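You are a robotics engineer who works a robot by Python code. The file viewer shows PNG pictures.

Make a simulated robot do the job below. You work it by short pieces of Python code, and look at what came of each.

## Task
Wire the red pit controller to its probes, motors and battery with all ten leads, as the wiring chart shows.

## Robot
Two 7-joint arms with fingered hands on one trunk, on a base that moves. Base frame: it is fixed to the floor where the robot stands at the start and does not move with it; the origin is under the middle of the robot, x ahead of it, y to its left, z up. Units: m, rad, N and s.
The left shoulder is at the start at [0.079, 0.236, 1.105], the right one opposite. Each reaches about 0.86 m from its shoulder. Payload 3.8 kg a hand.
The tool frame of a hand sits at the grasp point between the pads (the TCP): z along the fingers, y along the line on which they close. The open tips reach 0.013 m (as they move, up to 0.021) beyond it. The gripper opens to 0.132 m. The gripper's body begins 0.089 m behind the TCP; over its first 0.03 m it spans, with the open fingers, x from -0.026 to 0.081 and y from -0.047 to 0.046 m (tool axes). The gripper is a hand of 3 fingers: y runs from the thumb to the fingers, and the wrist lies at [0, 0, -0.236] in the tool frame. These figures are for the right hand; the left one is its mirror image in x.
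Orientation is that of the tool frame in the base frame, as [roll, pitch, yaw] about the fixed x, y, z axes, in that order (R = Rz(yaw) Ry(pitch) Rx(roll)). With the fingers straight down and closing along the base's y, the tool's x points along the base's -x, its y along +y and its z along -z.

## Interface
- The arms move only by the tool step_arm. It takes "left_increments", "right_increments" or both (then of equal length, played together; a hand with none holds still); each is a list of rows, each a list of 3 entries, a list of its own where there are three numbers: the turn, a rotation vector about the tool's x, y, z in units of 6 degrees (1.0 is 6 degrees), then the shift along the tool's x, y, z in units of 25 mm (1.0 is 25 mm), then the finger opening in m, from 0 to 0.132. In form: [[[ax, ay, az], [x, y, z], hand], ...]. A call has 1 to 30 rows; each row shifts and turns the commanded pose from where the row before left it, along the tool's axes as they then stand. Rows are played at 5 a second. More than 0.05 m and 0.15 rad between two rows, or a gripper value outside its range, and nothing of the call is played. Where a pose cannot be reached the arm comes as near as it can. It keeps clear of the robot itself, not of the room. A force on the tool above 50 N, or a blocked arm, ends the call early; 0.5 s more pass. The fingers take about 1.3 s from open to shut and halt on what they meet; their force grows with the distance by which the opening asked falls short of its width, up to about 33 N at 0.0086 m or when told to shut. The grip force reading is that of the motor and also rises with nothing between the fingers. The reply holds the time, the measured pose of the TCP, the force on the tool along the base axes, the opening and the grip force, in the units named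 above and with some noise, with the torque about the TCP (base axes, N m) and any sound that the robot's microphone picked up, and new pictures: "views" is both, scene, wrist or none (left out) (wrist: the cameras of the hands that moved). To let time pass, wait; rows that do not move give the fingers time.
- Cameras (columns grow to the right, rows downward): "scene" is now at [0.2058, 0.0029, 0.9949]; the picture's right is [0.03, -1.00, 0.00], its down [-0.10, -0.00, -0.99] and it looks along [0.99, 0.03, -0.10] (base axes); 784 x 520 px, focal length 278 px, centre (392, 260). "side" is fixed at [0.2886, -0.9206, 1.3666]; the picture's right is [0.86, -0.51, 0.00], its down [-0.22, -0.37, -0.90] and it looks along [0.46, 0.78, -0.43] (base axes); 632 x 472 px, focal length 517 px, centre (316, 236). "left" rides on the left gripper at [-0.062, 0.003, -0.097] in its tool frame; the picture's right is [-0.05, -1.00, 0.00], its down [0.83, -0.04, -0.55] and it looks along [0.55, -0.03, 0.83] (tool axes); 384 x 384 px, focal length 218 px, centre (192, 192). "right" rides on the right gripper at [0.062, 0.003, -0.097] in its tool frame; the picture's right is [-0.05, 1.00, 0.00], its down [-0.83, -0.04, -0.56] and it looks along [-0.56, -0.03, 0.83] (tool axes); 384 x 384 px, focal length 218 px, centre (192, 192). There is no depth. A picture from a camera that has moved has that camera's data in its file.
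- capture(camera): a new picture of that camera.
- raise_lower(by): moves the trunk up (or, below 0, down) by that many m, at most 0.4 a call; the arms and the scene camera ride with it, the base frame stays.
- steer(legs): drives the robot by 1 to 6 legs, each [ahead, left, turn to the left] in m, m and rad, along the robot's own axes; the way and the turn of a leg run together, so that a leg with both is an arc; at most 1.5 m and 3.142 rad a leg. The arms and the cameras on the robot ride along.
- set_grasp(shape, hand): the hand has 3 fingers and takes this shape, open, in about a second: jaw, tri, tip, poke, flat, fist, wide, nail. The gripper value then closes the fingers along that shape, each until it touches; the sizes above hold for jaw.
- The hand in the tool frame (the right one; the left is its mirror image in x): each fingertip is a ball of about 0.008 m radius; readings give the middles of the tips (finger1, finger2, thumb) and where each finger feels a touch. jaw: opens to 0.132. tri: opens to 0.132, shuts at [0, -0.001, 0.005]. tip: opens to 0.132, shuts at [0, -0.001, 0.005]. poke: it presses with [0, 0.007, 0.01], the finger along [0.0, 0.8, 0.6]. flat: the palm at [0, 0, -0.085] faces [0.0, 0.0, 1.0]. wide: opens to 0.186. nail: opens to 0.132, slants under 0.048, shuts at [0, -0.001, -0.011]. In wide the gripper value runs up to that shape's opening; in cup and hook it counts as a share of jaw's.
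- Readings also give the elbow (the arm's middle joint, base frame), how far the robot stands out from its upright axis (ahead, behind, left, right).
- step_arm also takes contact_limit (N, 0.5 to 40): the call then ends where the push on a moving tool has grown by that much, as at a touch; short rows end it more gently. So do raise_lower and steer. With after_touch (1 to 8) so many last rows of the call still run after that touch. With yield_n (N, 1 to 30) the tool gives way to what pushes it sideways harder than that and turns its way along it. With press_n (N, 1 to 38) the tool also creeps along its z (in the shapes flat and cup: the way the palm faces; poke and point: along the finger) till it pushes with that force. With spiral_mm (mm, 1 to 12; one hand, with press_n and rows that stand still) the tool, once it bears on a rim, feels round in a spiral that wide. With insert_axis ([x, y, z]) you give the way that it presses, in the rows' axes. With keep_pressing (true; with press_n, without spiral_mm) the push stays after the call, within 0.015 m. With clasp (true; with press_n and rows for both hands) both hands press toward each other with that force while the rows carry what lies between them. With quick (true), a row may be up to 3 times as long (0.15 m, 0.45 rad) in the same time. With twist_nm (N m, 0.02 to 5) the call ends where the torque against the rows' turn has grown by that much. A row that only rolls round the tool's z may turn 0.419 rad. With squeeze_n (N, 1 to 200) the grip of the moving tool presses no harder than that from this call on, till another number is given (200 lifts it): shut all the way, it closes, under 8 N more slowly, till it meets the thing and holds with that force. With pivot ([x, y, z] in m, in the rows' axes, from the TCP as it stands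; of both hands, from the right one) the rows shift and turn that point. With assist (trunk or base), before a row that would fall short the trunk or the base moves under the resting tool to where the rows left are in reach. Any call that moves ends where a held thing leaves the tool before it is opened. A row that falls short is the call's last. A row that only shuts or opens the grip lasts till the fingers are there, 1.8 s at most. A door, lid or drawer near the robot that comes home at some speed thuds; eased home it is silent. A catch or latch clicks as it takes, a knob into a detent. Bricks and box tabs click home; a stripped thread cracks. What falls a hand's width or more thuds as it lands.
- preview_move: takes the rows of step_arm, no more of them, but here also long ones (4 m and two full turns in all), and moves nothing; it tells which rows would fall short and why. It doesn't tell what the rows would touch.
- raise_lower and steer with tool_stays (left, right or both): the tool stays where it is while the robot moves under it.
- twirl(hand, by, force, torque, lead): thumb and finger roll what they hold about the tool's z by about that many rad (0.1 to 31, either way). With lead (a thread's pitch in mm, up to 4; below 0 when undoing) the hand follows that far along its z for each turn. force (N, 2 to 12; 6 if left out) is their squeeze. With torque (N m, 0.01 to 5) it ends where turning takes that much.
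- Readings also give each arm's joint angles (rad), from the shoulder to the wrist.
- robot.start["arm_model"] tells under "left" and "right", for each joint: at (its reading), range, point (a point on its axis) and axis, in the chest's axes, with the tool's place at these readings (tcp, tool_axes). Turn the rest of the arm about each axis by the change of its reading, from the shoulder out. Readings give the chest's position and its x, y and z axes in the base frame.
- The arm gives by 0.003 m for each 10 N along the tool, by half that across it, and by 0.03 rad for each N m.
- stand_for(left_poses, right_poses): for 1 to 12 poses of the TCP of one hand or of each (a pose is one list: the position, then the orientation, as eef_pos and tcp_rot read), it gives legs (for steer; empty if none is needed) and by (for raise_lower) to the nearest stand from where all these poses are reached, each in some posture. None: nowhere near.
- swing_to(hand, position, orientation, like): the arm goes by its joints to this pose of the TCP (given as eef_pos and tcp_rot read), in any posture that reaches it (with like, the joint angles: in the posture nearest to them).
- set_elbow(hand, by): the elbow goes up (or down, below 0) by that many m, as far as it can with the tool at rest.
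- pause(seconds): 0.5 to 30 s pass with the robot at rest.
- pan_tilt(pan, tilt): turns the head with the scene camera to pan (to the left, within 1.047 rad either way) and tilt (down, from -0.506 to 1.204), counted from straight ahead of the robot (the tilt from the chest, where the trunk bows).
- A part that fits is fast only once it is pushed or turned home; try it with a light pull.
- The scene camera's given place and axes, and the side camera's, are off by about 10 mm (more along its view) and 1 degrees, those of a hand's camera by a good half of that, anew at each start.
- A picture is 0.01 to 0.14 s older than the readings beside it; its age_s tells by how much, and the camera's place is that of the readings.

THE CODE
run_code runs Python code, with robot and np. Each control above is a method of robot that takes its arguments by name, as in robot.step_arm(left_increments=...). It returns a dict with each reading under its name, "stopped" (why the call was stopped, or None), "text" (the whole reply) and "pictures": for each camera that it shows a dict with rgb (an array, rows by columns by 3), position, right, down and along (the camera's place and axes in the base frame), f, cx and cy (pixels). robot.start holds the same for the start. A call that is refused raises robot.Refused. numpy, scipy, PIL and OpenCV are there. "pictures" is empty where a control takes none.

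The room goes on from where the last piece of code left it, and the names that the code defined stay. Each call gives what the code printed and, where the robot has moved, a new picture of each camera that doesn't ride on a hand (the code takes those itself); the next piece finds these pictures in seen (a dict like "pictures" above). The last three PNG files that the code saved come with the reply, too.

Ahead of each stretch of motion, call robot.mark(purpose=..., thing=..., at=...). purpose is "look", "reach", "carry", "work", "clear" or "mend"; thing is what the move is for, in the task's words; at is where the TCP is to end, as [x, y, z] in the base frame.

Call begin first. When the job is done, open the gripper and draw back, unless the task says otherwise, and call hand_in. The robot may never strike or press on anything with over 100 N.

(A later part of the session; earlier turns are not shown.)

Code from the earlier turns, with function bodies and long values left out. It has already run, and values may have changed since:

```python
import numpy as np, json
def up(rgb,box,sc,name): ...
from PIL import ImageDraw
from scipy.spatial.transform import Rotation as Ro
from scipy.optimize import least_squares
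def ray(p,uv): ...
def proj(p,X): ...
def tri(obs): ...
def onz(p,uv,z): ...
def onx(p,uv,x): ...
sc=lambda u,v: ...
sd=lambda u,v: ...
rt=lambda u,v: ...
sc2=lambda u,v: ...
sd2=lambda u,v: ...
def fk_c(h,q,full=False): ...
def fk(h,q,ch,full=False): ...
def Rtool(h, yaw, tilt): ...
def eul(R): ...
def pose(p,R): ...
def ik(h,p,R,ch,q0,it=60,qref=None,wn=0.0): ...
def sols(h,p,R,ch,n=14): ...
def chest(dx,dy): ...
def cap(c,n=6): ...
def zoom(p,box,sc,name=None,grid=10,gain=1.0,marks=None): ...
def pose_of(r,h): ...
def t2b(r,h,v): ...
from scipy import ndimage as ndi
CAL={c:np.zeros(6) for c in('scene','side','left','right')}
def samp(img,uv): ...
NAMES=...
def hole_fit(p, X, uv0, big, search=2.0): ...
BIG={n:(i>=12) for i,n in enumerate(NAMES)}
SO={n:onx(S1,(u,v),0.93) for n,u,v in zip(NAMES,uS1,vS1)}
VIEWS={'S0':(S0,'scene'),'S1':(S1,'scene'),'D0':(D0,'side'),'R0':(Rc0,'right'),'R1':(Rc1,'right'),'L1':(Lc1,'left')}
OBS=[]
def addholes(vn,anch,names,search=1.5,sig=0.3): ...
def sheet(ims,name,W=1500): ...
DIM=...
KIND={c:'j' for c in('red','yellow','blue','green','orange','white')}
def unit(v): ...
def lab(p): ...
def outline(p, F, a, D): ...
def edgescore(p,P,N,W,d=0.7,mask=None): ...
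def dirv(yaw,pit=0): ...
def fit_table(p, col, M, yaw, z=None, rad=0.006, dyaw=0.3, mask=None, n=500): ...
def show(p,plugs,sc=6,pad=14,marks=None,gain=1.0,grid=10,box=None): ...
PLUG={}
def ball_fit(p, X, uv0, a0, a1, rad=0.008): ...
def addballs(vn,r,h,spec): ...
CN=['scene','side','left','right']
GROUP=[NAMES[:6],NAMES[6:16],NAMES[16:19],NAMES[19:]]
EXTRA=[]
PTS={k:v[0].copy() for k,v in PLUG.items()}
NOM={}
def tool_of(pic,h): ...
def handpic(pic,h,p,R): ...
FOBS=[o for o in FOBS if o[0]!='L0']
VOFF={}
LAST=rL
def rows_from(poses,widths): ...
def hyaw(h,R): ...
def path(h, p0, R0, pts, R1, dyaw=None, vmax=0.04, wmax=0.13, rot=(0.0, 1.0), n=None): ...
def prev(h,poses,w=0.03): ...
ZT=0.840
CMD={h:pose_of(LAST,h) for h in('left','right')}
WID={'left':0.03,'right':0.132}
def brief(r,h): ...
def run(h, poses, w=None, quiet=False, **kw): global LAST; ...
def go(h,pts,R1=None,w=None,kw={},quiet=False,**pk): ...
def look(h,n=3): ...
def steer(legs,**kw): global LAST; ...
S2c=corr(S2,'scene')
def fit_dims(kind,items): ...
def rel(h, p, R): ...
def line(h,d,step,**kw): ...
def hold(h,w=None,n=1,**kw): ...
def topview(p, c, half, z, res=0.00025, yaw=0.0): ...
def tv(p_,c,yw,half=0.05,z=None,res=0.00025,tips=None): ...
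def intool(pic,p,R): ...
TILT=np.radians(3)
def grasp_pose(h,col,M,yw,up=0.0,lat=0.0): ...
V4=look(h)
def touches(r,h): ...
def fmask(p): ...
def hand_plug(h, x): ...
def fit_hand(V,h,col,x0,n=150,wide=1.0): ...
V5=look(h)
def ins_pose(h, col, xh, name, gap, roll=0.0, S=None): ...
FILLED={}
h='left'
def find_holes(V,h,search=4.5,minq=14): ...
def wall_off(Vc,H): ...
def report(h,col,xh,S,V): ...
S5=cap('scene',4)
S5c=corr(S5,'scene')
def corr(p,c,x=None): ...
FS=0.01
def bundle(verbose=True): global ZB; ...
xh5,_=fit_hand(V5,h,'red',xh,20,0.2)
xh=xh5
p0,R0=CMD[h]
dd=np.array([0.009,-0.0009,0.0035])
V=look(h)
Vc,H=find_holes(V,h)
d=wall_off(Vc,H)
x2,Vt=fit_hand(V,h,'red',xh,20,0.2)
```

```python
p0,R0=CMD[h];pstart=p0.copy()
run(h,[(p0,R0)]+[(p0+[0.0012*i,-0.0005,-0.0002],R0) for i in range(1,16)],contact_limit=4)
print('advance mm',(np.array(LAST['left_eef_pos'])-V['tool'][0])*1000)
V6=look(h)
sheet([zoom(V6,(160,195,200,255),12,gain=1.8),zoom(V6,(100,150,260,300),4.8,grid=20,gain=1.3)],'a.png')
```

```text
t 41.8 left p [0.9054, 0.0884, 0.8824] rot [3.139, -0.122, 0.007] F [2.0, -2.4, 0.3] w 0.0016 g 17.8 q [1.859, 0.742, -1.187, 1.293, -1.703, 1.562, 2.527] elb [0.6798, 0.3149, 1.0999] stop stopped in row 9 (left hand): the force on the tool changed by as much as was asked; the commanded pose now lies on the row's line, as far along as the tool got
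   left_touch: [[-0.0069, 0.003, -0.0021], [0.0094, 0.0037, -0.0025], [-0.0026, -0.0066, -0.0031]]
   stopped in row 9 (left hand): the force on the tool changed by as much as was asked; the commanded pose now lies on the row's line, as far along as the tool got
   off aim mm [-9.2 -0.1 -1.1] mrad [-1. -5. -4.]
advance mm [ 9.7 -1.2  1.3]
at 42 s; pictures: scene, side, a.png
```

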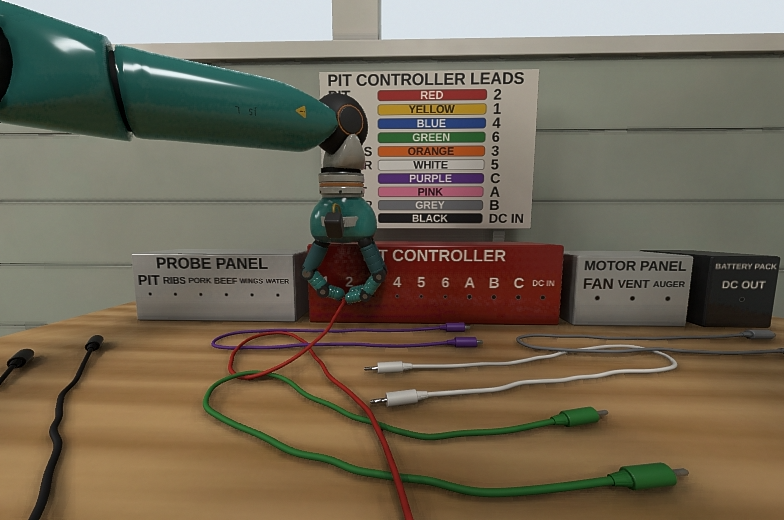

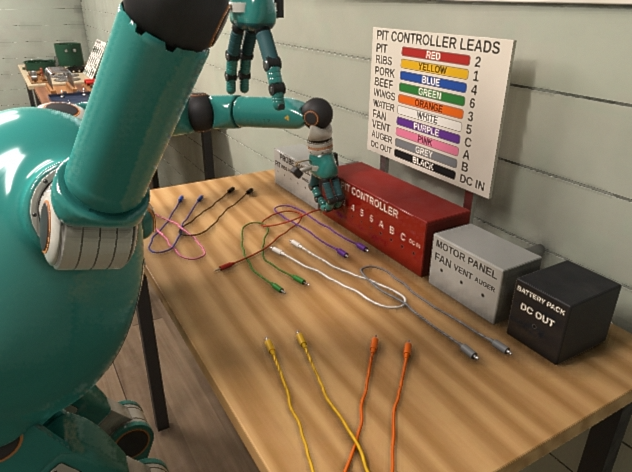

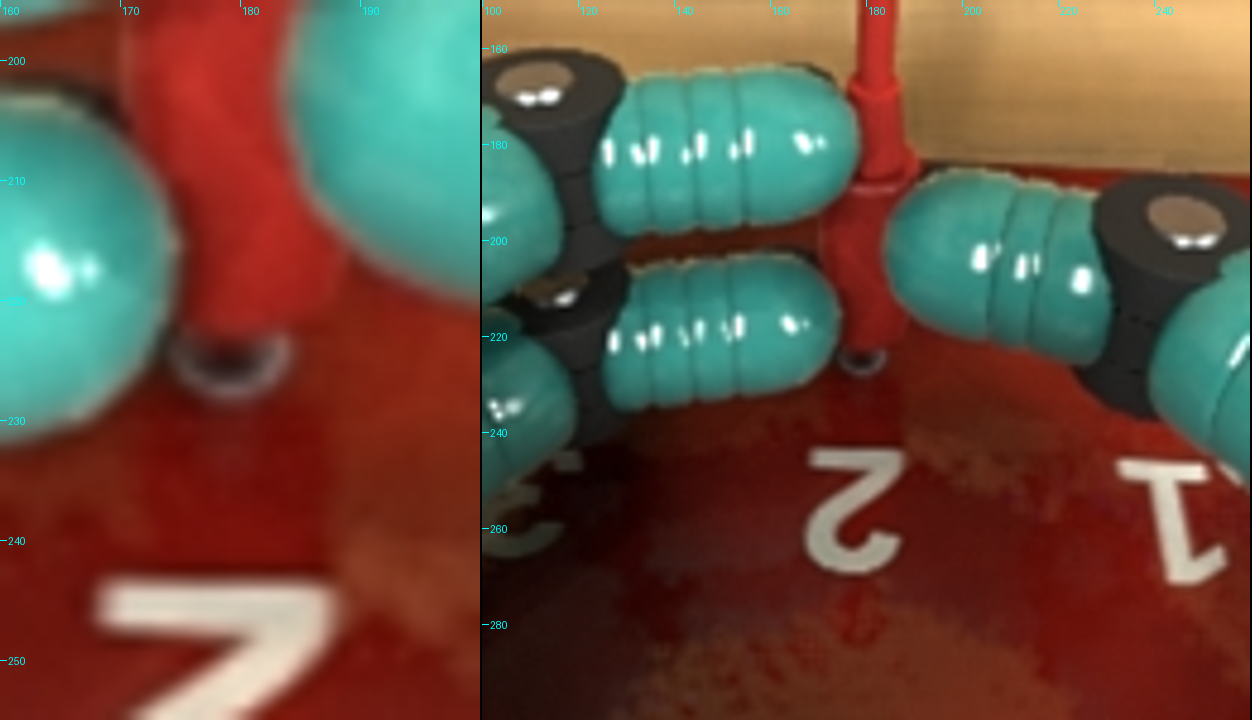

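```python
p0,R0=CMD[h]
run(h,[(p0,R0)]+[(p0+[0.0009*i,-0.0004,0],R0) for i in range(1,13)]+[(p0+[0.0108,-0.0004,0],R0)]*2,contact_limit=14)
print('advance mm',(np.array(LAST['left_eef_pos'])-V['tool'][0])*1000,LAST['left_torque'],LAST['left_fingertips'])
V7=look(h)
sheet([zoom(V7,(160,180,200,240),12,gain=1.8),zoom(V7,(100,150,260,300),4.8,grid=20,gain=1.3)],'a.png')
```

```text
t 44.8 left p [0.9118, 0.0886, 0.8837] rot [3.14, -0.117, 0.006] F [-8.63, -0.54, 0.22] w 0.001 g 18.2 q [1.868, 0.721, -1.19, 1.241, -1.702, 1.564, 2.498] elb [0.6834, 0.3071, 1.1012] stop None
   left_touch: [[-0.0065, 0.0027, -0.0037], [0.0083, 0.0043, -0.0027], [-0.0013, -0.007, -0.0033]]
   off aim mm [-4.4  0.6  1.3] mrad [ 1.  5. -1.]
advance mm [16.1 -1.   2.6] [0.01, -0.04, -0.01] [[-0.0117, 0.0079, -0.01], [0.012, 0.0095, -0.0107], [0.0005, -0.012, -0.0124]]
at 45 s; pictures: scene, side, a.png
```

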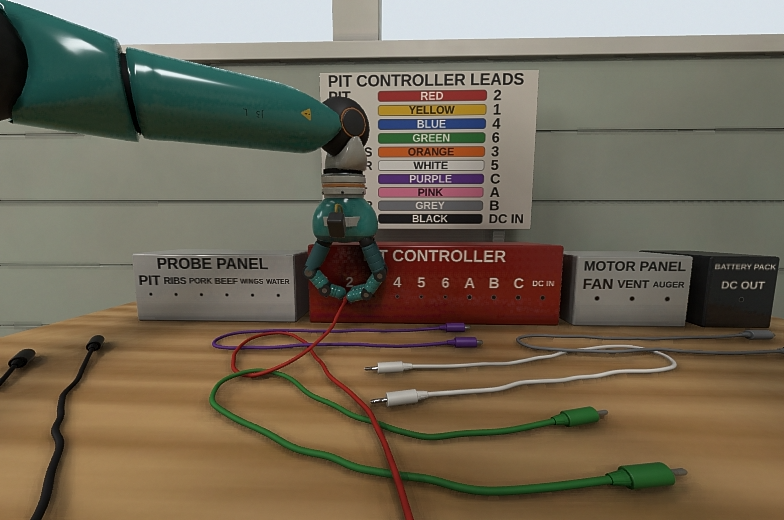

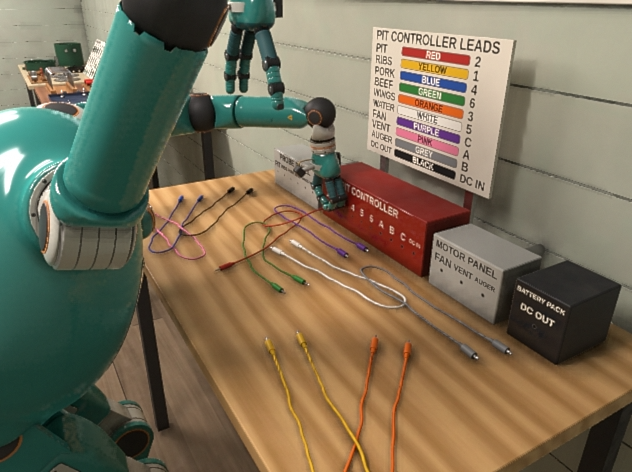

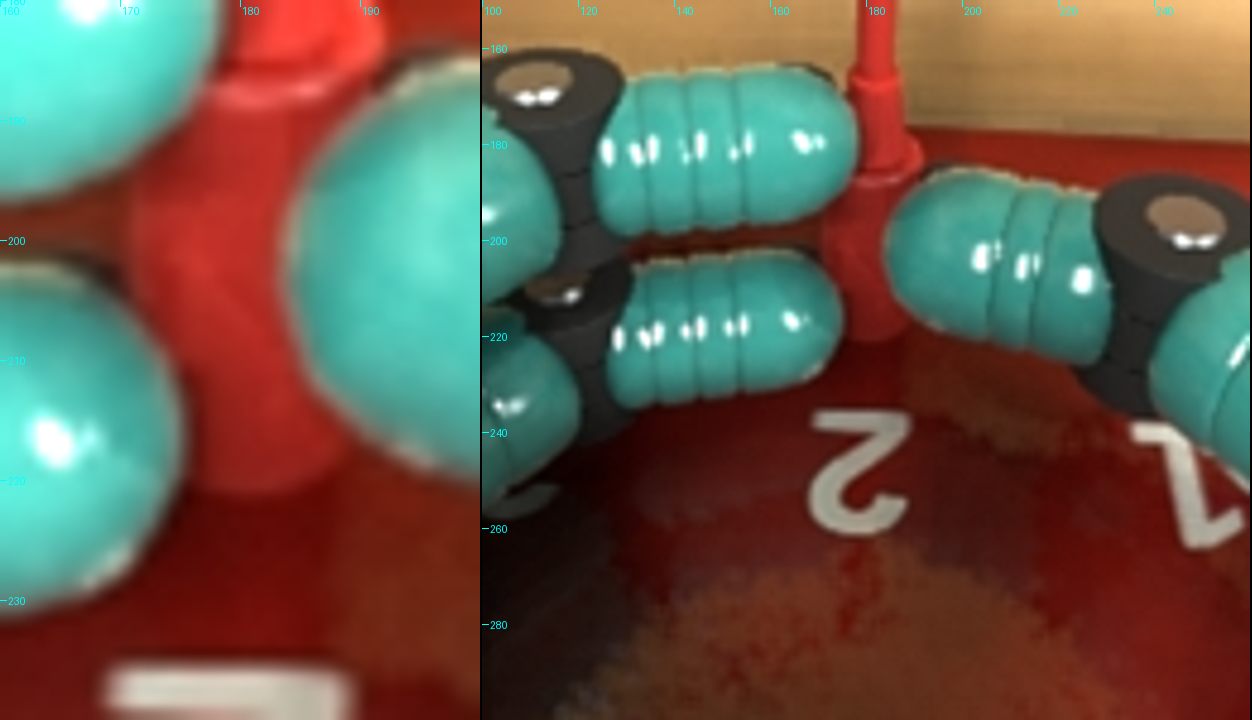

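```python
p0,R0=CMD[h]
run(h,[(p0,R0)]*2+[(p0+[0.0008*i,0,0],R0) for i in range(1,5)]+[(p0+[0.0032,0,0],R0)]*2,contact_limit=12,squeeze_n=26)
print('advance mm',(np.array(LAST['left_eef_pos'])-V['tool'][0])*1000,LAST['left_torque'],LAST['left_fingertips'])
V8=look(h)
sheet([zoom(v,(160,160,200,245),9,gain=1.8) for v in(V,V6,V7,V8)],'a.png')
```

```text
t 46.4 left p [0.913, 0.0875, 0.8838] rot [3.141, -0.114, 0.006] F [-12.73, -0.6, -0.27] w 0.0005 g 26.2 q [1.869, 0.714, -1.19, 1.222, -1.702, 1.564, 2.485] elb [0.6821, 0.305, 1.1021] stop None
   left_touch: [[-0.0065, 0.0034, -0.0024], [0.0079, 0.0042, -0.0024], [-0.0009, -0.0068, -0.0023]]
   heard: snap
   off aim mm [-6.4 -0.5  1.4] mrad [ 2.  8. -1.]
advance mm [17.3 -2.1  2.7] [0.02, -0.06, 0.05] [[-0.0117, 0.0079, -0.01], [0.012, 0.0095, -0.0107], [0.0002, -0.013, -0.0113]]
at 46 s; pictures: scene, side, a.png
```

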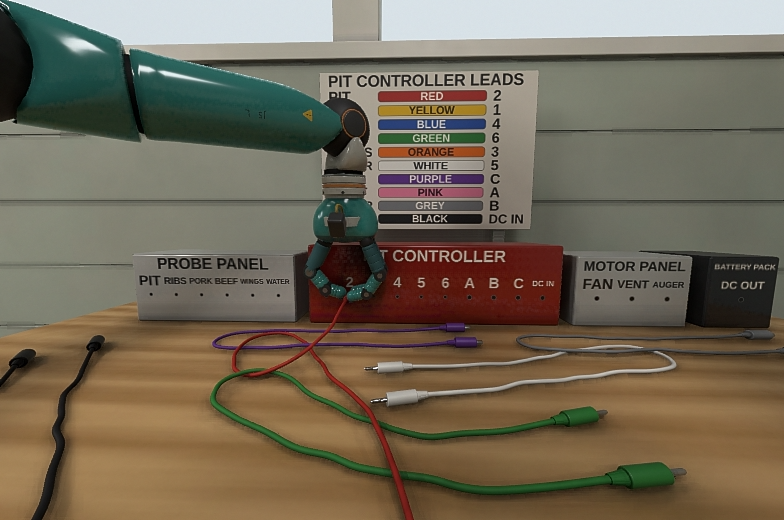

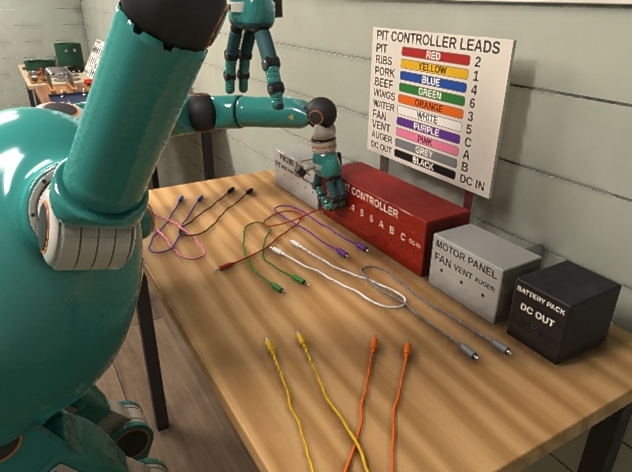

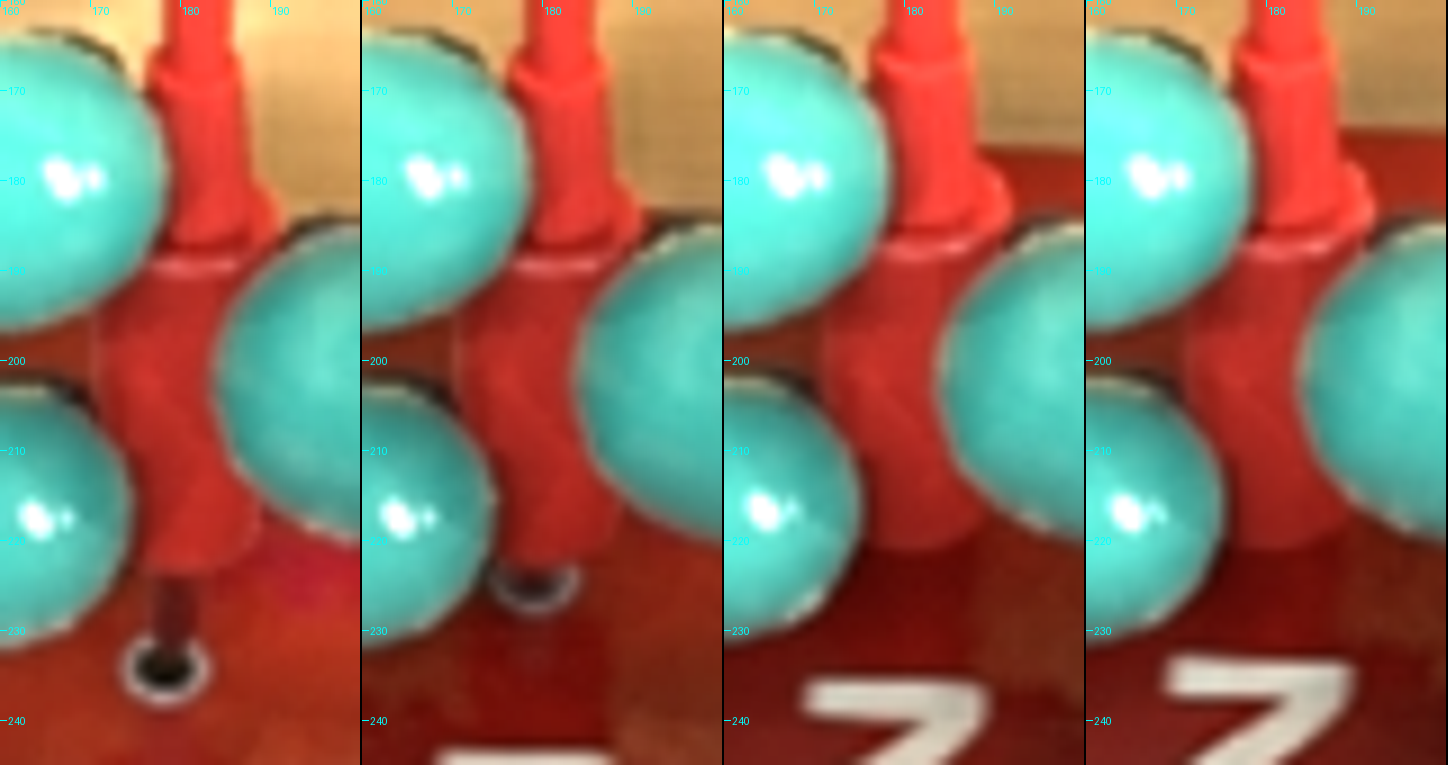

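```python
Vt=intool(corr(V8,h),*V8['tool'])
print('knuckles',onx(Vt,(111,167),-0.021),onx(Vt,(246,195.5),-0.009))
p0,R0=CMD[h]
run(h,[(p0,R0)]+[(p0-[x,0,0],R0) for x in(0.003,0.006,0.0078,0.0078,0.0078,0.0078)])
pulled=LAST['left_mean force'][0]
if pulled>1.5:
    FILLED['2']='red'
    p0,R0=CMD[h];p1=p0+[0.0013,0,0]
    robot.mark(purpose="clear",thing="red lead's first plug",at=[0.70,0.31,0.99])
    run(h,[(p0,R0),(p1,R0),(p1,R0)],[0.0,0.018],quiet=True)
    go(h,[p1+[-0.008,0,0.03],p1+[-0.03,0.01,0.07],[0.70,0.31,0.99]],Rtool(h,np.radians(-10),TILT),vmax=0.035,rot=(0.3,1))
    VL=look(h);S6=cap('scene',3)
    sheet([zoom(VL,(0,0,384,384),2,grid=50),zoom(S6,(300,265,400,345),7,gain=1.4)],'a.png')
```

```text
knuckles [-0.021   0.0287 -0.0167] [-0.009  -0.0321 -0.0165]
t 47.9 left p [0.9116, 0.0879, 0.8836] rot [3.135, -0.123, 0.012] F [7.45, -3.58, 0.81] w 0.0004 g 26.1 q [1.864, 0.728, -1.187, 1.255, -1.705, 1.559, 2.508] elb [0.6825, 0.309, 1.1007] stop None
   left_touch: [[-0.0069, 0.0029, -0.003], [0.0079, 0.0042, -0.0018], [-0.0028, -0.0068, -0.0033]]
   off aim mm [ 6.4  0.4 -0.2] mrad [-6. -9.  5.]
t 52.4 left p [0.6972, 0.3104, 0.9917] rot [3.137, -0.052, -0.173] F [-0.2, 0.0, 0.4] w 0.018 g 0.1 q [1.67, 1.698, -0.883, 2.131, -1.26, 1.669, 2.302] elb [0.4832, 0.5299, 1.1732] stop None
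   off aim mm [-2.8  0.4  1.7] mrad [-4.  1.  1.]
at 52 s; pictures: scene, side, a.png
```

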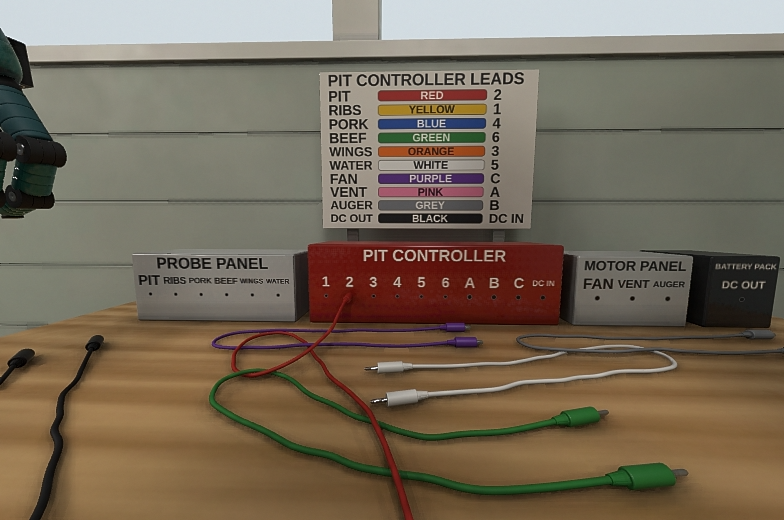

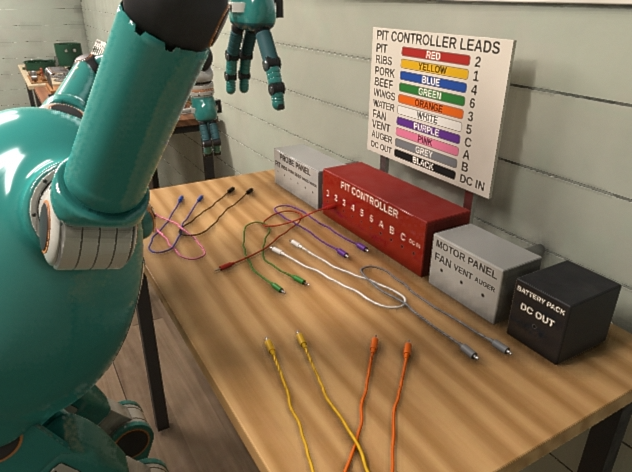

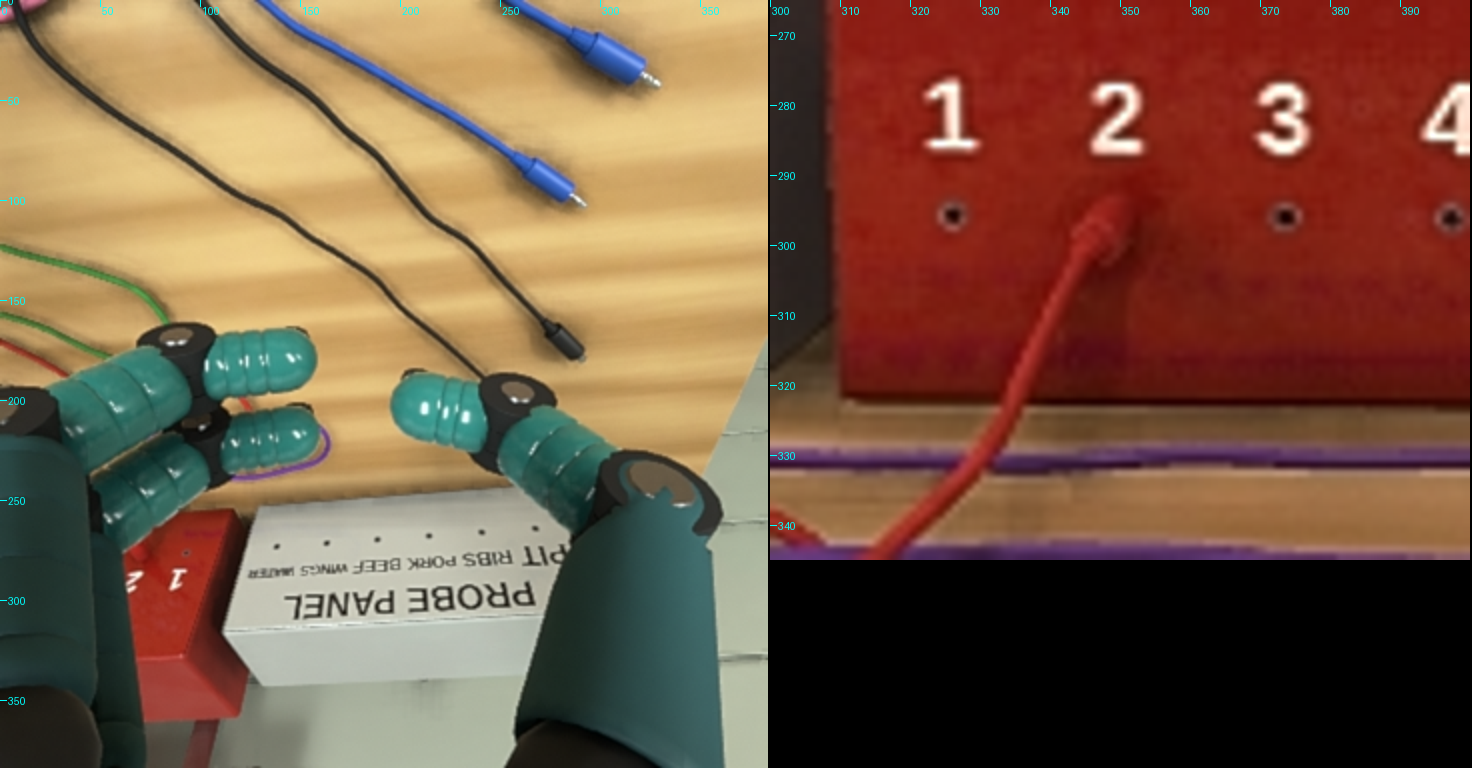

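```python
def chest_now(): return (np.array(LAST['chest position']),np.array(LAST['chest axes']).T)
def swing_check(h,q1):
    q0=np.array(LAST[h+'_joint angles']);ch=chest_now()
    for t in np.linspace(0,1,9):
        p,R,Ps,As=fk(h,q0+(q1-q0)*t,ch,True);print(round(t,2),'tcp',p.round(2),'z',R[:,2].round(2),'elbow',Ps[3].round(2),'wrist',Ps[5].round(2))
h='right'
pT=np.array([0.78,-0.10,1.0]);RT=Rtool(h,np.radians(-88),TILT)
qB,e,Ps=ik(h,pT,RT,chest_now(),[1.7,0.9,-1.0,1.9,1.3,-1.5,0.9],qref=np.array([1.7,0.9,-1.0,1.9,1.3,-1.5,0.9]),wn=0.2);print(qB,e,Ps[3])
swing_check(h,qB)
```

```text
[ 1.9433  0.8818 -0.9859  1.6818  1.6851 -1.9249  1.2242] 7.121332258288775e-05 [ 0.6665 -0.3486  1.1429]
0.0 tcp [ 0.61 -0.18  1.23] z [-0.  0. -1.] elbow [ 0.44 -0.4   1.35] wrist [ 0.61 -0.18  1.46]
0.12 tcp [ 0.64 -0.14  1.29] z [ 0.15  0.65 -0.74] elbow [ 0.4  -0.46  1.32] wrist [ 0.6  -0.29  1.47]
0.25 tcp [ 0.69 -0.17  1.42] z [ 0.33  0.94 -0.11] elbow [ 0.39 -0.51  1.27] wrist [ 0.61 -0.39  1.44]
0.38 tcp [ 0.76 -0.28  1.5 ] z [0.53 0.72 0.45] elbow [ 0.41 -0.54  1.21] wrist [ 0.63 -0.45  1.39]
0.5 tcp [ 0.86 -0.39  1.46] z [0.77 0.32 0.55] elbow [ 0.45 -0.54  1.15] wrist [ 0.68 -0.47  1.33]
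0.62 tcp [ 0.97 -0.39  1.32] z [0.97 0.15 0.19] elbow [ 0.51 -0.53  1.12] wrist [ 0.74 -0.43  1.28]
0.75 tcp [ 1.   -0.27  1.16] z [ 0.89  0.28 -0.37] elbow [ 0.57 -0.49  1.1 ] wrist [ 0.79 -0.34  1.25]
0.88 tcp [ 0.91 -0.14  1.04] z [ 0.46  0.32 -0.83] elbow [ 0.63 -0.42  1.11] wrist [ 0.8  -0.22  1.24]
1.0 tcp [ 0.78 -0.1   1.  ] z [ 0.   -0.05 -1.  ] elbow [ 0.67 -0.35  1.14] wrist [ 0.78 -0.09  1.24]
at 52 s; pictures: none, as the robot has not moved
```

```python
def swing(h,p,R,like):
    global LAST
    LAST=robot.swing_to(hand=h,position=[float(v) for v in p],orientation=[float(v) for v in eul(R)],like=[float(v) for v in like]);CMD[h]=(np.array(p),R);brief(LAST,h)
pT=np.array([0.68,-0.16,1.04]);RT=Rtool(h,np.radians(-50),TILT)
qr=np.array([1.6,1.4,-1.0,2.1,1.5,-1.6,0.6]);qB,e,Ps=ik(h,pT,RT,chest_now(),qr,qref=qr,wn=0.2);print(qB,e,Ps[3])
robot.mark(purpose="reach",thing="purple lead's first plug",at=[0.853,-0.062,0.84])
LAST=robot.set_grasp(shape='nail',hand='right')
try: swing(h,pT,RT,qB)
except robot.Refused as ex: print('refused',ex)
```

```text
[ 1.9909  1.1935 -0.9166  2.1011  1.9514 -1.8897  0.7483] 7.295648621883661e-05 [ 0.6135 -0.4283  1.1812]
t 59.5 right p [0.6809, -0.161, 1.04] rot [3.14, 0.049, 2.27] F [0.1, 0.4, 0.3] w 0.132 g 0.1 q [1.988, 1.197, -0.93, 2.107, 1.948, -1.874, 0.745] elb [0.6116, -0.4309, 1.1833] stop None
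at 60 s; pictures: scene, side
```

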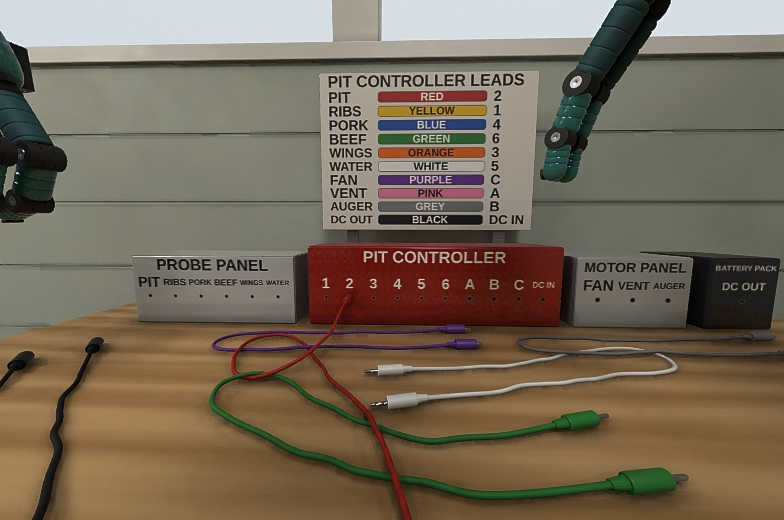

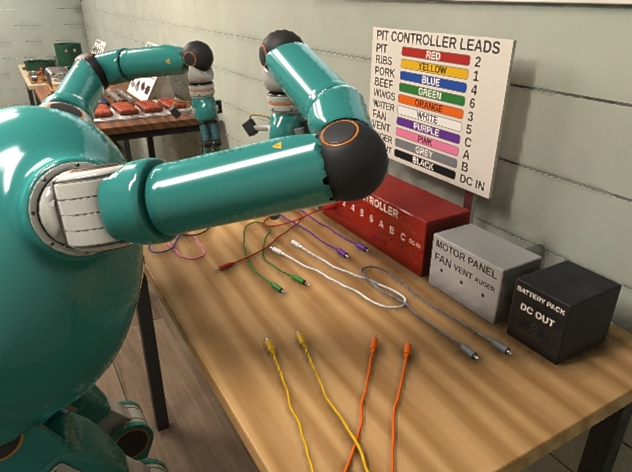

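```python
SG=0.0215;WID['right']=0.132
def colr(k): return k.rstrip('0123456789_')
def footprint(I,p,R,w,res=0.00025):
    d=ImageDraw.Draw(I);o=(w-0.021)/2
    for x,y0,y1,r_ in((-0.012,0.0178+o,0.039+o,0.008),(0.012,0.0178+o,0.039+o,0.008),(0,-0.0199-o,-0.0405-o,0.009)):
        for y in(y0,y1):
            u,v=I.info['map'](p+R@np.array([x,y,-0.012]));q=r_/res;d.ellipse([u-q,v-q,u+q,v+q],outline=(0,255,0))
def measure(h,key,rad=0.005,dyaw=0.15,w=None,name='a.png',n=120):
    global V,Vc
    col=colr(key);V=look(h);Vc=corr(V,h);M0,y0=PLUG[key]
    M,yw,q=fit_table(Vc,col,M0,y0,z=ZT+DIM[KIND[col]]['rb'],rad=rad,dyaw=dyaw,mask=fmask(Vc),n=n)
    print(key,M,'yaw %.1f score %d'%(np.degrees(yw),q),'moved mm',((M-M0)*1000).round(1));PLUG[key]=[M,yw]
    I=topview(Vc,M-dirv(yw)*0.01,0.06,ZT+0.003,0.0003,yaw=yw);footprint(I,*grasp_pose(h,col,M,yw),WID[h] if w is None else w,0.0003)
    sheet([zoom(V,(0,0,384,384),400/384,grid=0),show(Vc,[(col,M+dirv(yw)*DIM[KIND[col]]['L']/2,dirv(yw))],-400,10),I],name)
def approach(h,key,via=(),w=0.021,up=0.03,dyaw=None,rot=(0,0.9),vmax=0.04,**mk):
    p,R=grasp_pose(h,colr(key),*PLUG[key],up=up);p0,R0=CMD[h]
    ps=path(h,p0,R0,list(via)+[p+[0,0,0.035],p],R,dyaw=dyaw,rot=rot,vmax=vmax);t=prev(h,ps[:31],w)
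    if not t.startswith('every row'): print(t);return False
    robot.mark(purpose="reach",thing=f"{colr(key)} lead's plug",at=[float(v) for v in p-[0,0,up]])
    run(h,ps,w)
    if LAST['stopped']: return False
    measure(h,key,**mk);return True
for k in PLUG:
    if k in PTS: PLUG[k][0]=PTS[k].copy()
approach('right','purple1',via=[[0.80,-0.09,0.97]])
```

```text
t 61.8 right p [0.8503, -0.0592, 0.8695] rot [3.14, 0.05, 1.608] F [0.6, -0.4, 0.3] w 0.0249 g 5.2 q [1.943, 0.709, -1.36, 1.37, 1.604, -1.56, 1.047] elb [0.6835, -0.2968, 1.123] stop None
   off aim mm [1.  3.  0.5] mrad [ 2. -2.  2.]
purple1 [ 0.8497 -0.0719  0.8463] yaw -87.3 score 905 moved mm [ 0.2 -0.9 -0.1]
at 62 s; pictures: scene, side, a.png
```

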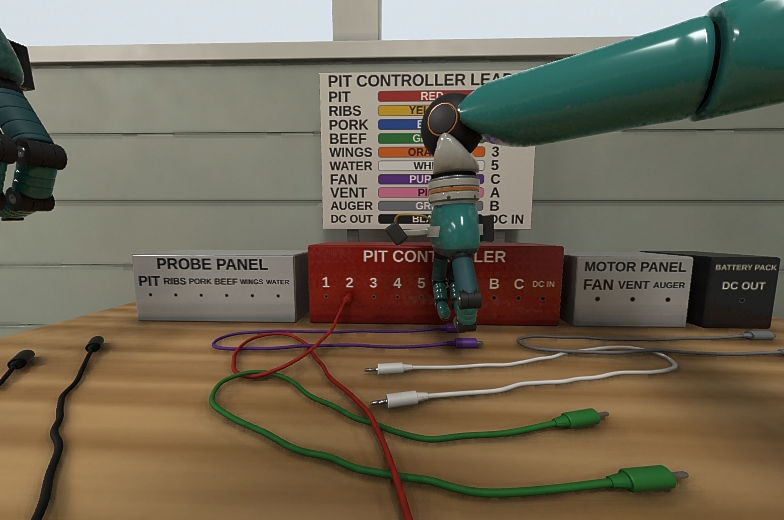

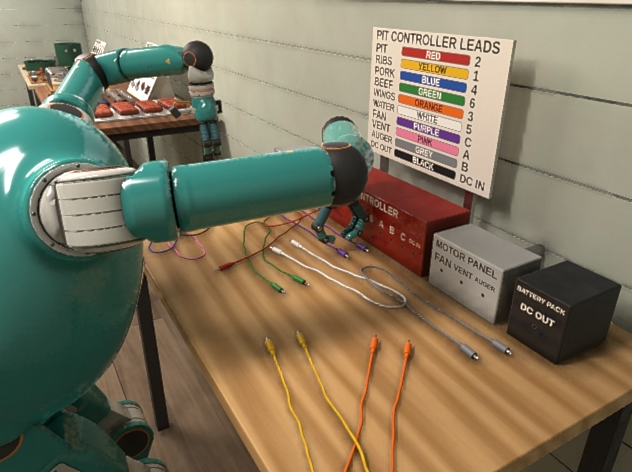

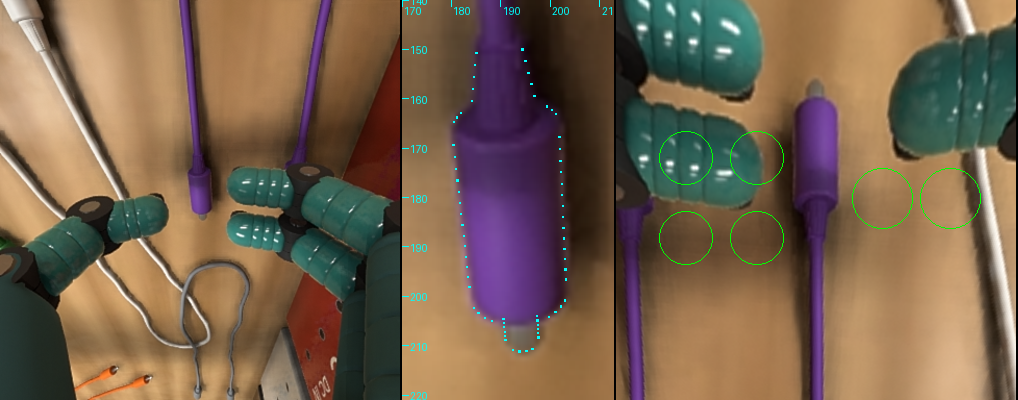

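```python
XH={}
def touch_z(h):
    t=LAST.get(h+'_touch')
    if not t: return None,0
    z=[q[2] for q in t if isinstance(q,(list,tuple)) and len(q)==3];return (np.mean(z) if z else None),len(z)
def inhand(h,col,x0=None,n=60,wide=0.8,show_=True):
    global V
    z0,nt=touch_z(h);V=look(h)
    if z0 is None: print('nothing touches');sheet([zoom(V,(110,120,280,270),3)],'a.png');return False
    x0=np.array([SG-0.0015,-0.001,0,-0.1,z0]) if x0 is None else np.r_[x0[:4],z0]
    XH[h],Vt=fit_hand(V,h,col,x0,n,wide)
    if show_: sheet([zoom(V,(0,0,384,384),400/384,grid=0),show(Vt,[(col,*hand_plug(h,XH[h]))],-400,10,gain=1.2)],'a.png')
    return True
def pick(h,key,lat=0.0,w=None,lift=0.016,fwd=0.0):
    col=colr(key);w=WID[h] if w is None else w
    g,R=grasp_pose(h,col,*PLUG[key],up=0.002,lat=lat);p,R=rel(h,g+dirv(PLUG[key][1])*fwd,R);p0,R0=CMD[h]
    run(h,path(h,p0,R0,[p+[0,0,0.4*(p0[2]-p[2])],p],R,vmax=0.012,rot=(0,0.6)),w,quiet=True)
    print('down',LAST[h+'_eef_pos'],LAST[h+'_wrist_force'],LAST['stopped'])
    if LAST['stopped']: return False
    hold(h,[w]*3+[0.0]*4,7,press_n=3,squeeze_n=5,quiet=True);print('shut',LAST[h+'_eef_pos'],LAST[h+'_mean force'],LAST[h+'_width'],LAST[h+'_gripper_force'],LAST.get(h+'_touch'))
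    if touch_z(h)[1]<3: hold(h,0.0,3,press_n=3,quiet=True);print('shut2',LAST[h+'_eef_pos'],LAST[h+'_width'],LAST.get(h+'_touch'))
    global VG;VG=look(h,1)
    robot.mark(purpose="carry",thing=f"{col} lead's plug",at=[float(v) for v in CMD[h][0]+[0,0,lift]])
    line(h,[0,0,lift*0.6],0.004,quiet=True)
    if LAST['stopped']: brief(LAST,h);return False
    p0,R0=CMD[h];run(h,[(p0+[0,0,lift*0.4*t],R0) for t in(0,0.4,0.8,1,1)],squeeze_n=24)
    return inhand(h,col)
pick('right','purple1')
```

```text
down [0.848, -0.0677, 0.8398] [0.6, 0.0, -0.4] None
shut [0.8485, -0.0666, 0.8365] [0.49, -0.07, 2.13] 0.0091 4.7 [[0.0109, 0.0087, -0.0066], [-0.0114, 0.0055, -0.0102], [-0.0007, -0.0063, -0.0109]]
t 67.0 right p [0.8489, -0.0668, 0.8528] rot [3.139, 0.049, 1.614] F [0.0, 0.3, 0.1] w 0.0063 g 23.4 q [1.906, 0.721, -1.358, 1.393, 1.576, -1.541, 1.04] elb [0.6793, -0.3032, 1.1084] stop None
   right_touch: [[0.0111, 0.0059, -0.0104], [-0.0101, 0.0048, -0.0109], [-0.0015, -0.006, -0.0118]]
   off aim mm [ 0.4 -0.2  0.3] mrad [0. 0. 0.]
in hand: s 18.0 y -0.3 yaw -6.3 pitch -2.8 z0 -11.0 score 533
at 67 s; pictures: scene, side, a.png
```

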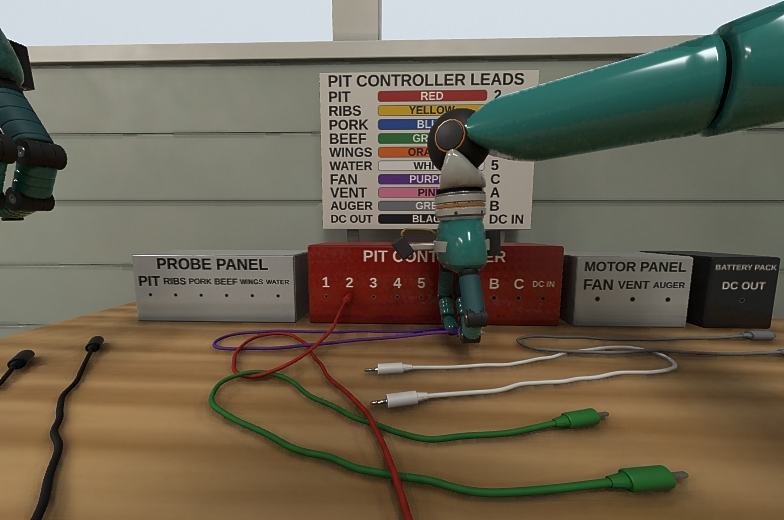

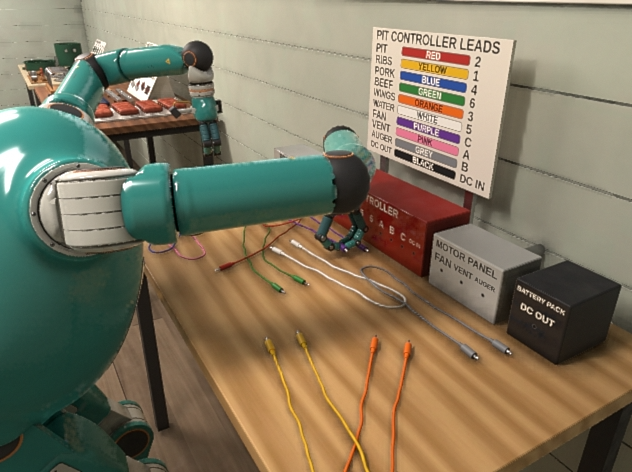

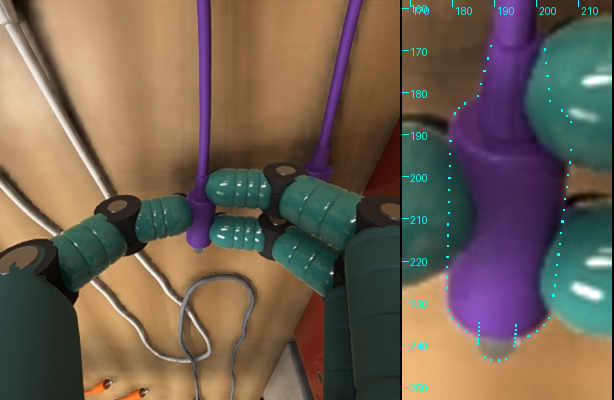

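```python
TGT={}
def aim(h,col,name,excl=(),refit=True):
    global V,Vc,DEL,HH
    V=look(h);Vc,HH=find_holes(V,h)
    HH={n:v for n,v in HH.items() if n not in excl and abs(SO[n][1]-SO[name][1])<0.13}
    if name in HH:
        d0=HH[name][2];HH={n:v for n,v in HH.items() if abs(v[2][1]-d0[1])<1.2 and abs(v[2][0]-d0[0])<3.5}
    d=wall_off(Vc,HH) if HH else np.zeros(3);old=XH[h].copy()
    if refit:
        z0,nt=touch_z(h);print('touch z',z0,nt);XH[h],Vt=fit_hand(V,h,col,old,20,0.25)
    Vt=intool(Vc,*V['tool']);S=SO[name]+d;TGT[h]=S
    report(h,col,old,S,V);report(h,col,XH[h],S,V);uv=proj(Vc,S)
    sheet([zoom(V,(60,110,330,330),1.8,grid=0,marks=[tuple(v[0]) for v in HH.values()]),show(Vt,[(col,*hand_plug(h,XH[h]))],-400,8,gain=1.3,marks=[tuple(uv)])],'a.png')
    return old
def carry(h,col,name,via=(),roll=0.0,gap=0.010,dyaw=None,rot=(0.05,0.85),vmax=0.03,**ak):
    p,R=ins_pose(h,col,XH[h],name,gap,roll);p0,R0=CMD[h]
    ps=path(h,p0,R0,list(via)+[p+[-0.045,0,0.012],p],R,dyaw=dyaw,rot=rot,vmax=vmax);ps.append(ps[-1]);t=prev(h,ps[:31],0.0)
    if not t.startswith('every row'): print(t);return
    robot.mark(purpose="carry",thing=f"{col} lead's plug, to socket {name}",at=[float(v) for v in p])
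    run(h,ps,0.0)
    if not LAST['stopped']: return aim(h,col,name,**ak)
h='right'
print(V['rep']-V['position'])
xg,_=fit_hand(VG,h,'purple',[0.018,0,-0.05,-0.05,-0.0099],30,0.5)
p0=CMD[h][0]
carry(h,'purple','FAN',via=[p0+[-0.01,0,0.04],[0.79,-0.17,0.905]])
```

```text
[-0.0005 -0.0009 -0.0012]
in hand: s 18.4 y -0.3 yaw -7.0 pitch -0.2 z0 -9.9 score 575
t 71.1 right p [0.8989, -0.2871, 0.8732] rot [-3.128, 0.043, -3.032] F [0.3, 0.7, 0.3] w 0.006 g 23.7 q [1.768, 1.127, -1.255, 1.325, 1.592, -1.508, -1.082] elb [0.6275, -0.4283, 1.1168] stop None
   right_touch: [[0.0115, 0.004, -0.0114], [-0.0109, 0.0039, -0.0112], [-0.0006, -0.0062, -0.0119]]
   off aim mm [0.2 1.1 0.3] mrad [-9.  4. -1.]
holes ['FAN'] offset mm [0.1 0.7 0.1] res px [-0. -0.]
touch z -0.011500000000000002 3
in hand: s 17.9 y -0.2 yaw -7.0 pitch -3.3 z0 -11.0 score 397
socket minus pin tip mm [ 9.8 -0.4 -0.1] plug yaw, pitch deg [-0.1 -0.3]
socket minus pin tip mm [ 9.9 -0.2  0.1] plug yaw, pitch deg [-0.8 -0.8]
at 71 s; pictures: scene, side, a.png
```

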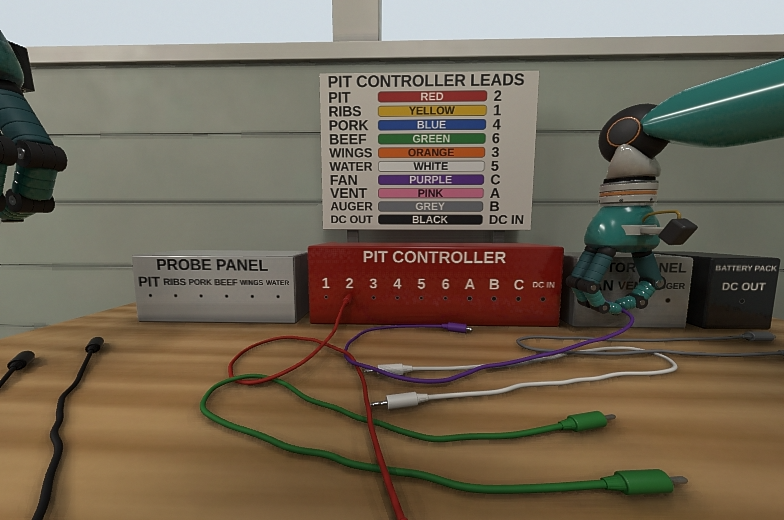

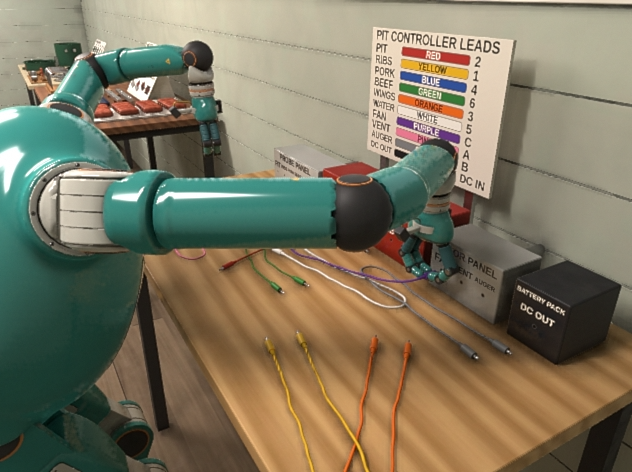

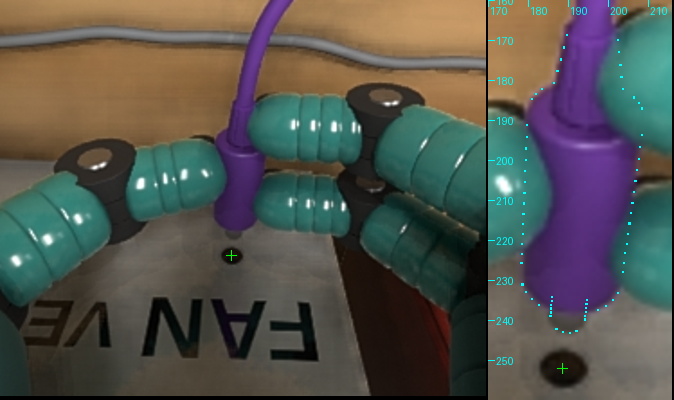

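```python
def heard(r):
    return [l for l in r['text'].split('\n') if l.startswith('heard')]
INS={}
def enter(h,col,name,dz=0.0,dy=0.0,depth=0.004,lim=5):
    F,a=hand_plug(h,XH[h]);pm,Rm=V['tool'];tip=pm+Rm@(F+a*DIM[KIND[col]]['lp']);d=TGT[h]-tip+[0,dy,dz];p0,R0=CMD[h]
    ab=Rm@a;rv=np.cross(ab,[1,0,0]);rv=rv if np.linalg.norm(rv)>0.02 else rv*0;dR=Ro.from_rotvec(rv).as_matrix();R1=dR@R0;arm=tip-pm
    pa=p0+[0,d[1],d[2]]+arm-dR@arm
    INS[h]=dict(home=pm[0]+d[0]+DIM[KIND[col]]['lp'],wall=pm[0]+d[0],name=name,col=col)
    robot.mark(purpose="work",thing=f"{col} lead's plug, into socket {name}",at=[float(v) for v in pa+[d[0]+DIM[KIND[col]]['lp'],0,0]])
    xs=list(np.linspace(0,max(d[0]-0.002,0.001),4)[1:]);xs+=list(np.arange(xs[-1]+0.0012,d[0]+depth+0.0006,0.0012))
    ps=[(p0,R0)]+[((p0+pa)/2+[xs[0],0,0],Ro.from_rotvec(rv/2).as_matrix()@R0)]+[(pa+[x,0,0],R1) for x in xs[1:]]
    run(h,ps,0.0,contact_limit=lim,quiet=True);dep=LAST[h+'_eef_pos'][0]-INS[h]['wall']
    print('enter: depth %.1f'%(dep*1000),'F',LAST[h+'_wrist_force'],'stopped' if LAST['stopped'] else '',heard(LAST))
    return (not LAST['stopped'] and LAST[h+'_wrist_force'][0]>-3.5) or dep>0.0035
def press(h,extra=0.006,lim=18,sq=28):
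    p0,R0=CMD[h];F=np.array(LAST[h+'_wrist_force']);lat=np.clip(np.where(np.abs(F)>1.5,F/4000,0),-0.001,0.001);lat[0]=0
    go_=INS[h]['home']-LAST[h+'_eef_pos'][0]+extra;n=max(2,int(np.ceil(go_/0.0015)))
    run(h,[(p0,R0)]+[(p0+lat+[go_*i/n,0,0],R0) for i in list(range(1,n+1))+[n,n]],0.0,contact_limit=lim,squeeze_n=sq,quiet=True)
    print('press: to home %.1f'%((INS[h]['home']-LAST[h+'_eef_pos'][0])*1000),'F',LAST.get(h+'_mean force',LAST[h+'_wrist_force']),'stopped' if LAST['stopped'] else '',heard(LAST),LAST.get(h+'_touch'))
    return any('snap' in l or 'click' in l for l in heard(LAST))
def close_view(h,name='a.png'):
    global V9;V9=look(h,2);sheet([zoom(V9,(130,150,260,280),3.2,grid=0,gain=1.3)],name)
if enter(h,'purple','FAN'): ok=press(h)
close_view(h)
```

```text
enter: depth -1.1 F [-1.1, 1.6, 0.9] stopped []
at 73 s; pictures: scene, side, a.png
```

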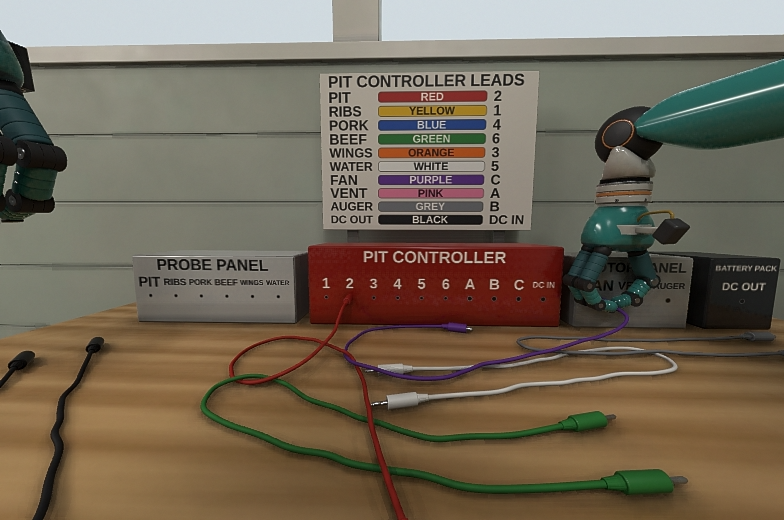

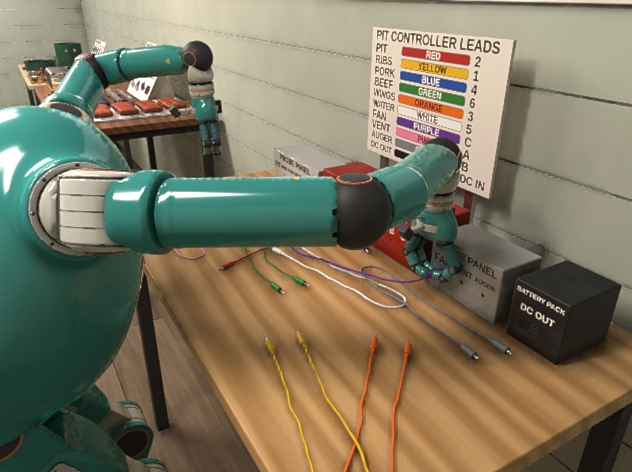

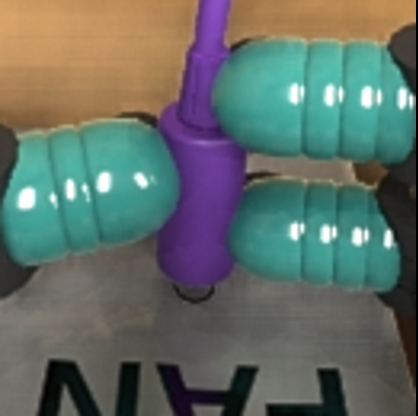

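```python
sheet([zoom(V,(175,225,205,262),14,grid=5,gain=1.6),zoom(V9,(175,225,205,262),14,grid=5,gain=1.6)],'a.png')
print(np.array(LAST['right_eef_pos'])-V['tool'][0],V9['rep']-V['rep'],LAST['right_torque'],LAST.get('right_touch'))
Vt=intool(corr(V9,h),*V9['tool']);F,a=hand_plug(h,XH[h]);print('tip px',proj(Vt,F+a*DIM['b']['lp']),proj(Vt,F+a*DIM['b']['lp']+[0,0,-0.001]))
```

```text
[ 0.0088 -0.0009  0.0007] [ 0.0086 -0.0007  0.001 ] [0.0, 0.0, 0.01] [[0.0109, 0.0039, -0.0088], [-0.0109, 0.0051, -0.0114], [-0.0008, -0.0059, -0.011]]
tip px [189.8774 239.8323] [189.8722 241.2433]
at 73 s; pictures: a.png
```

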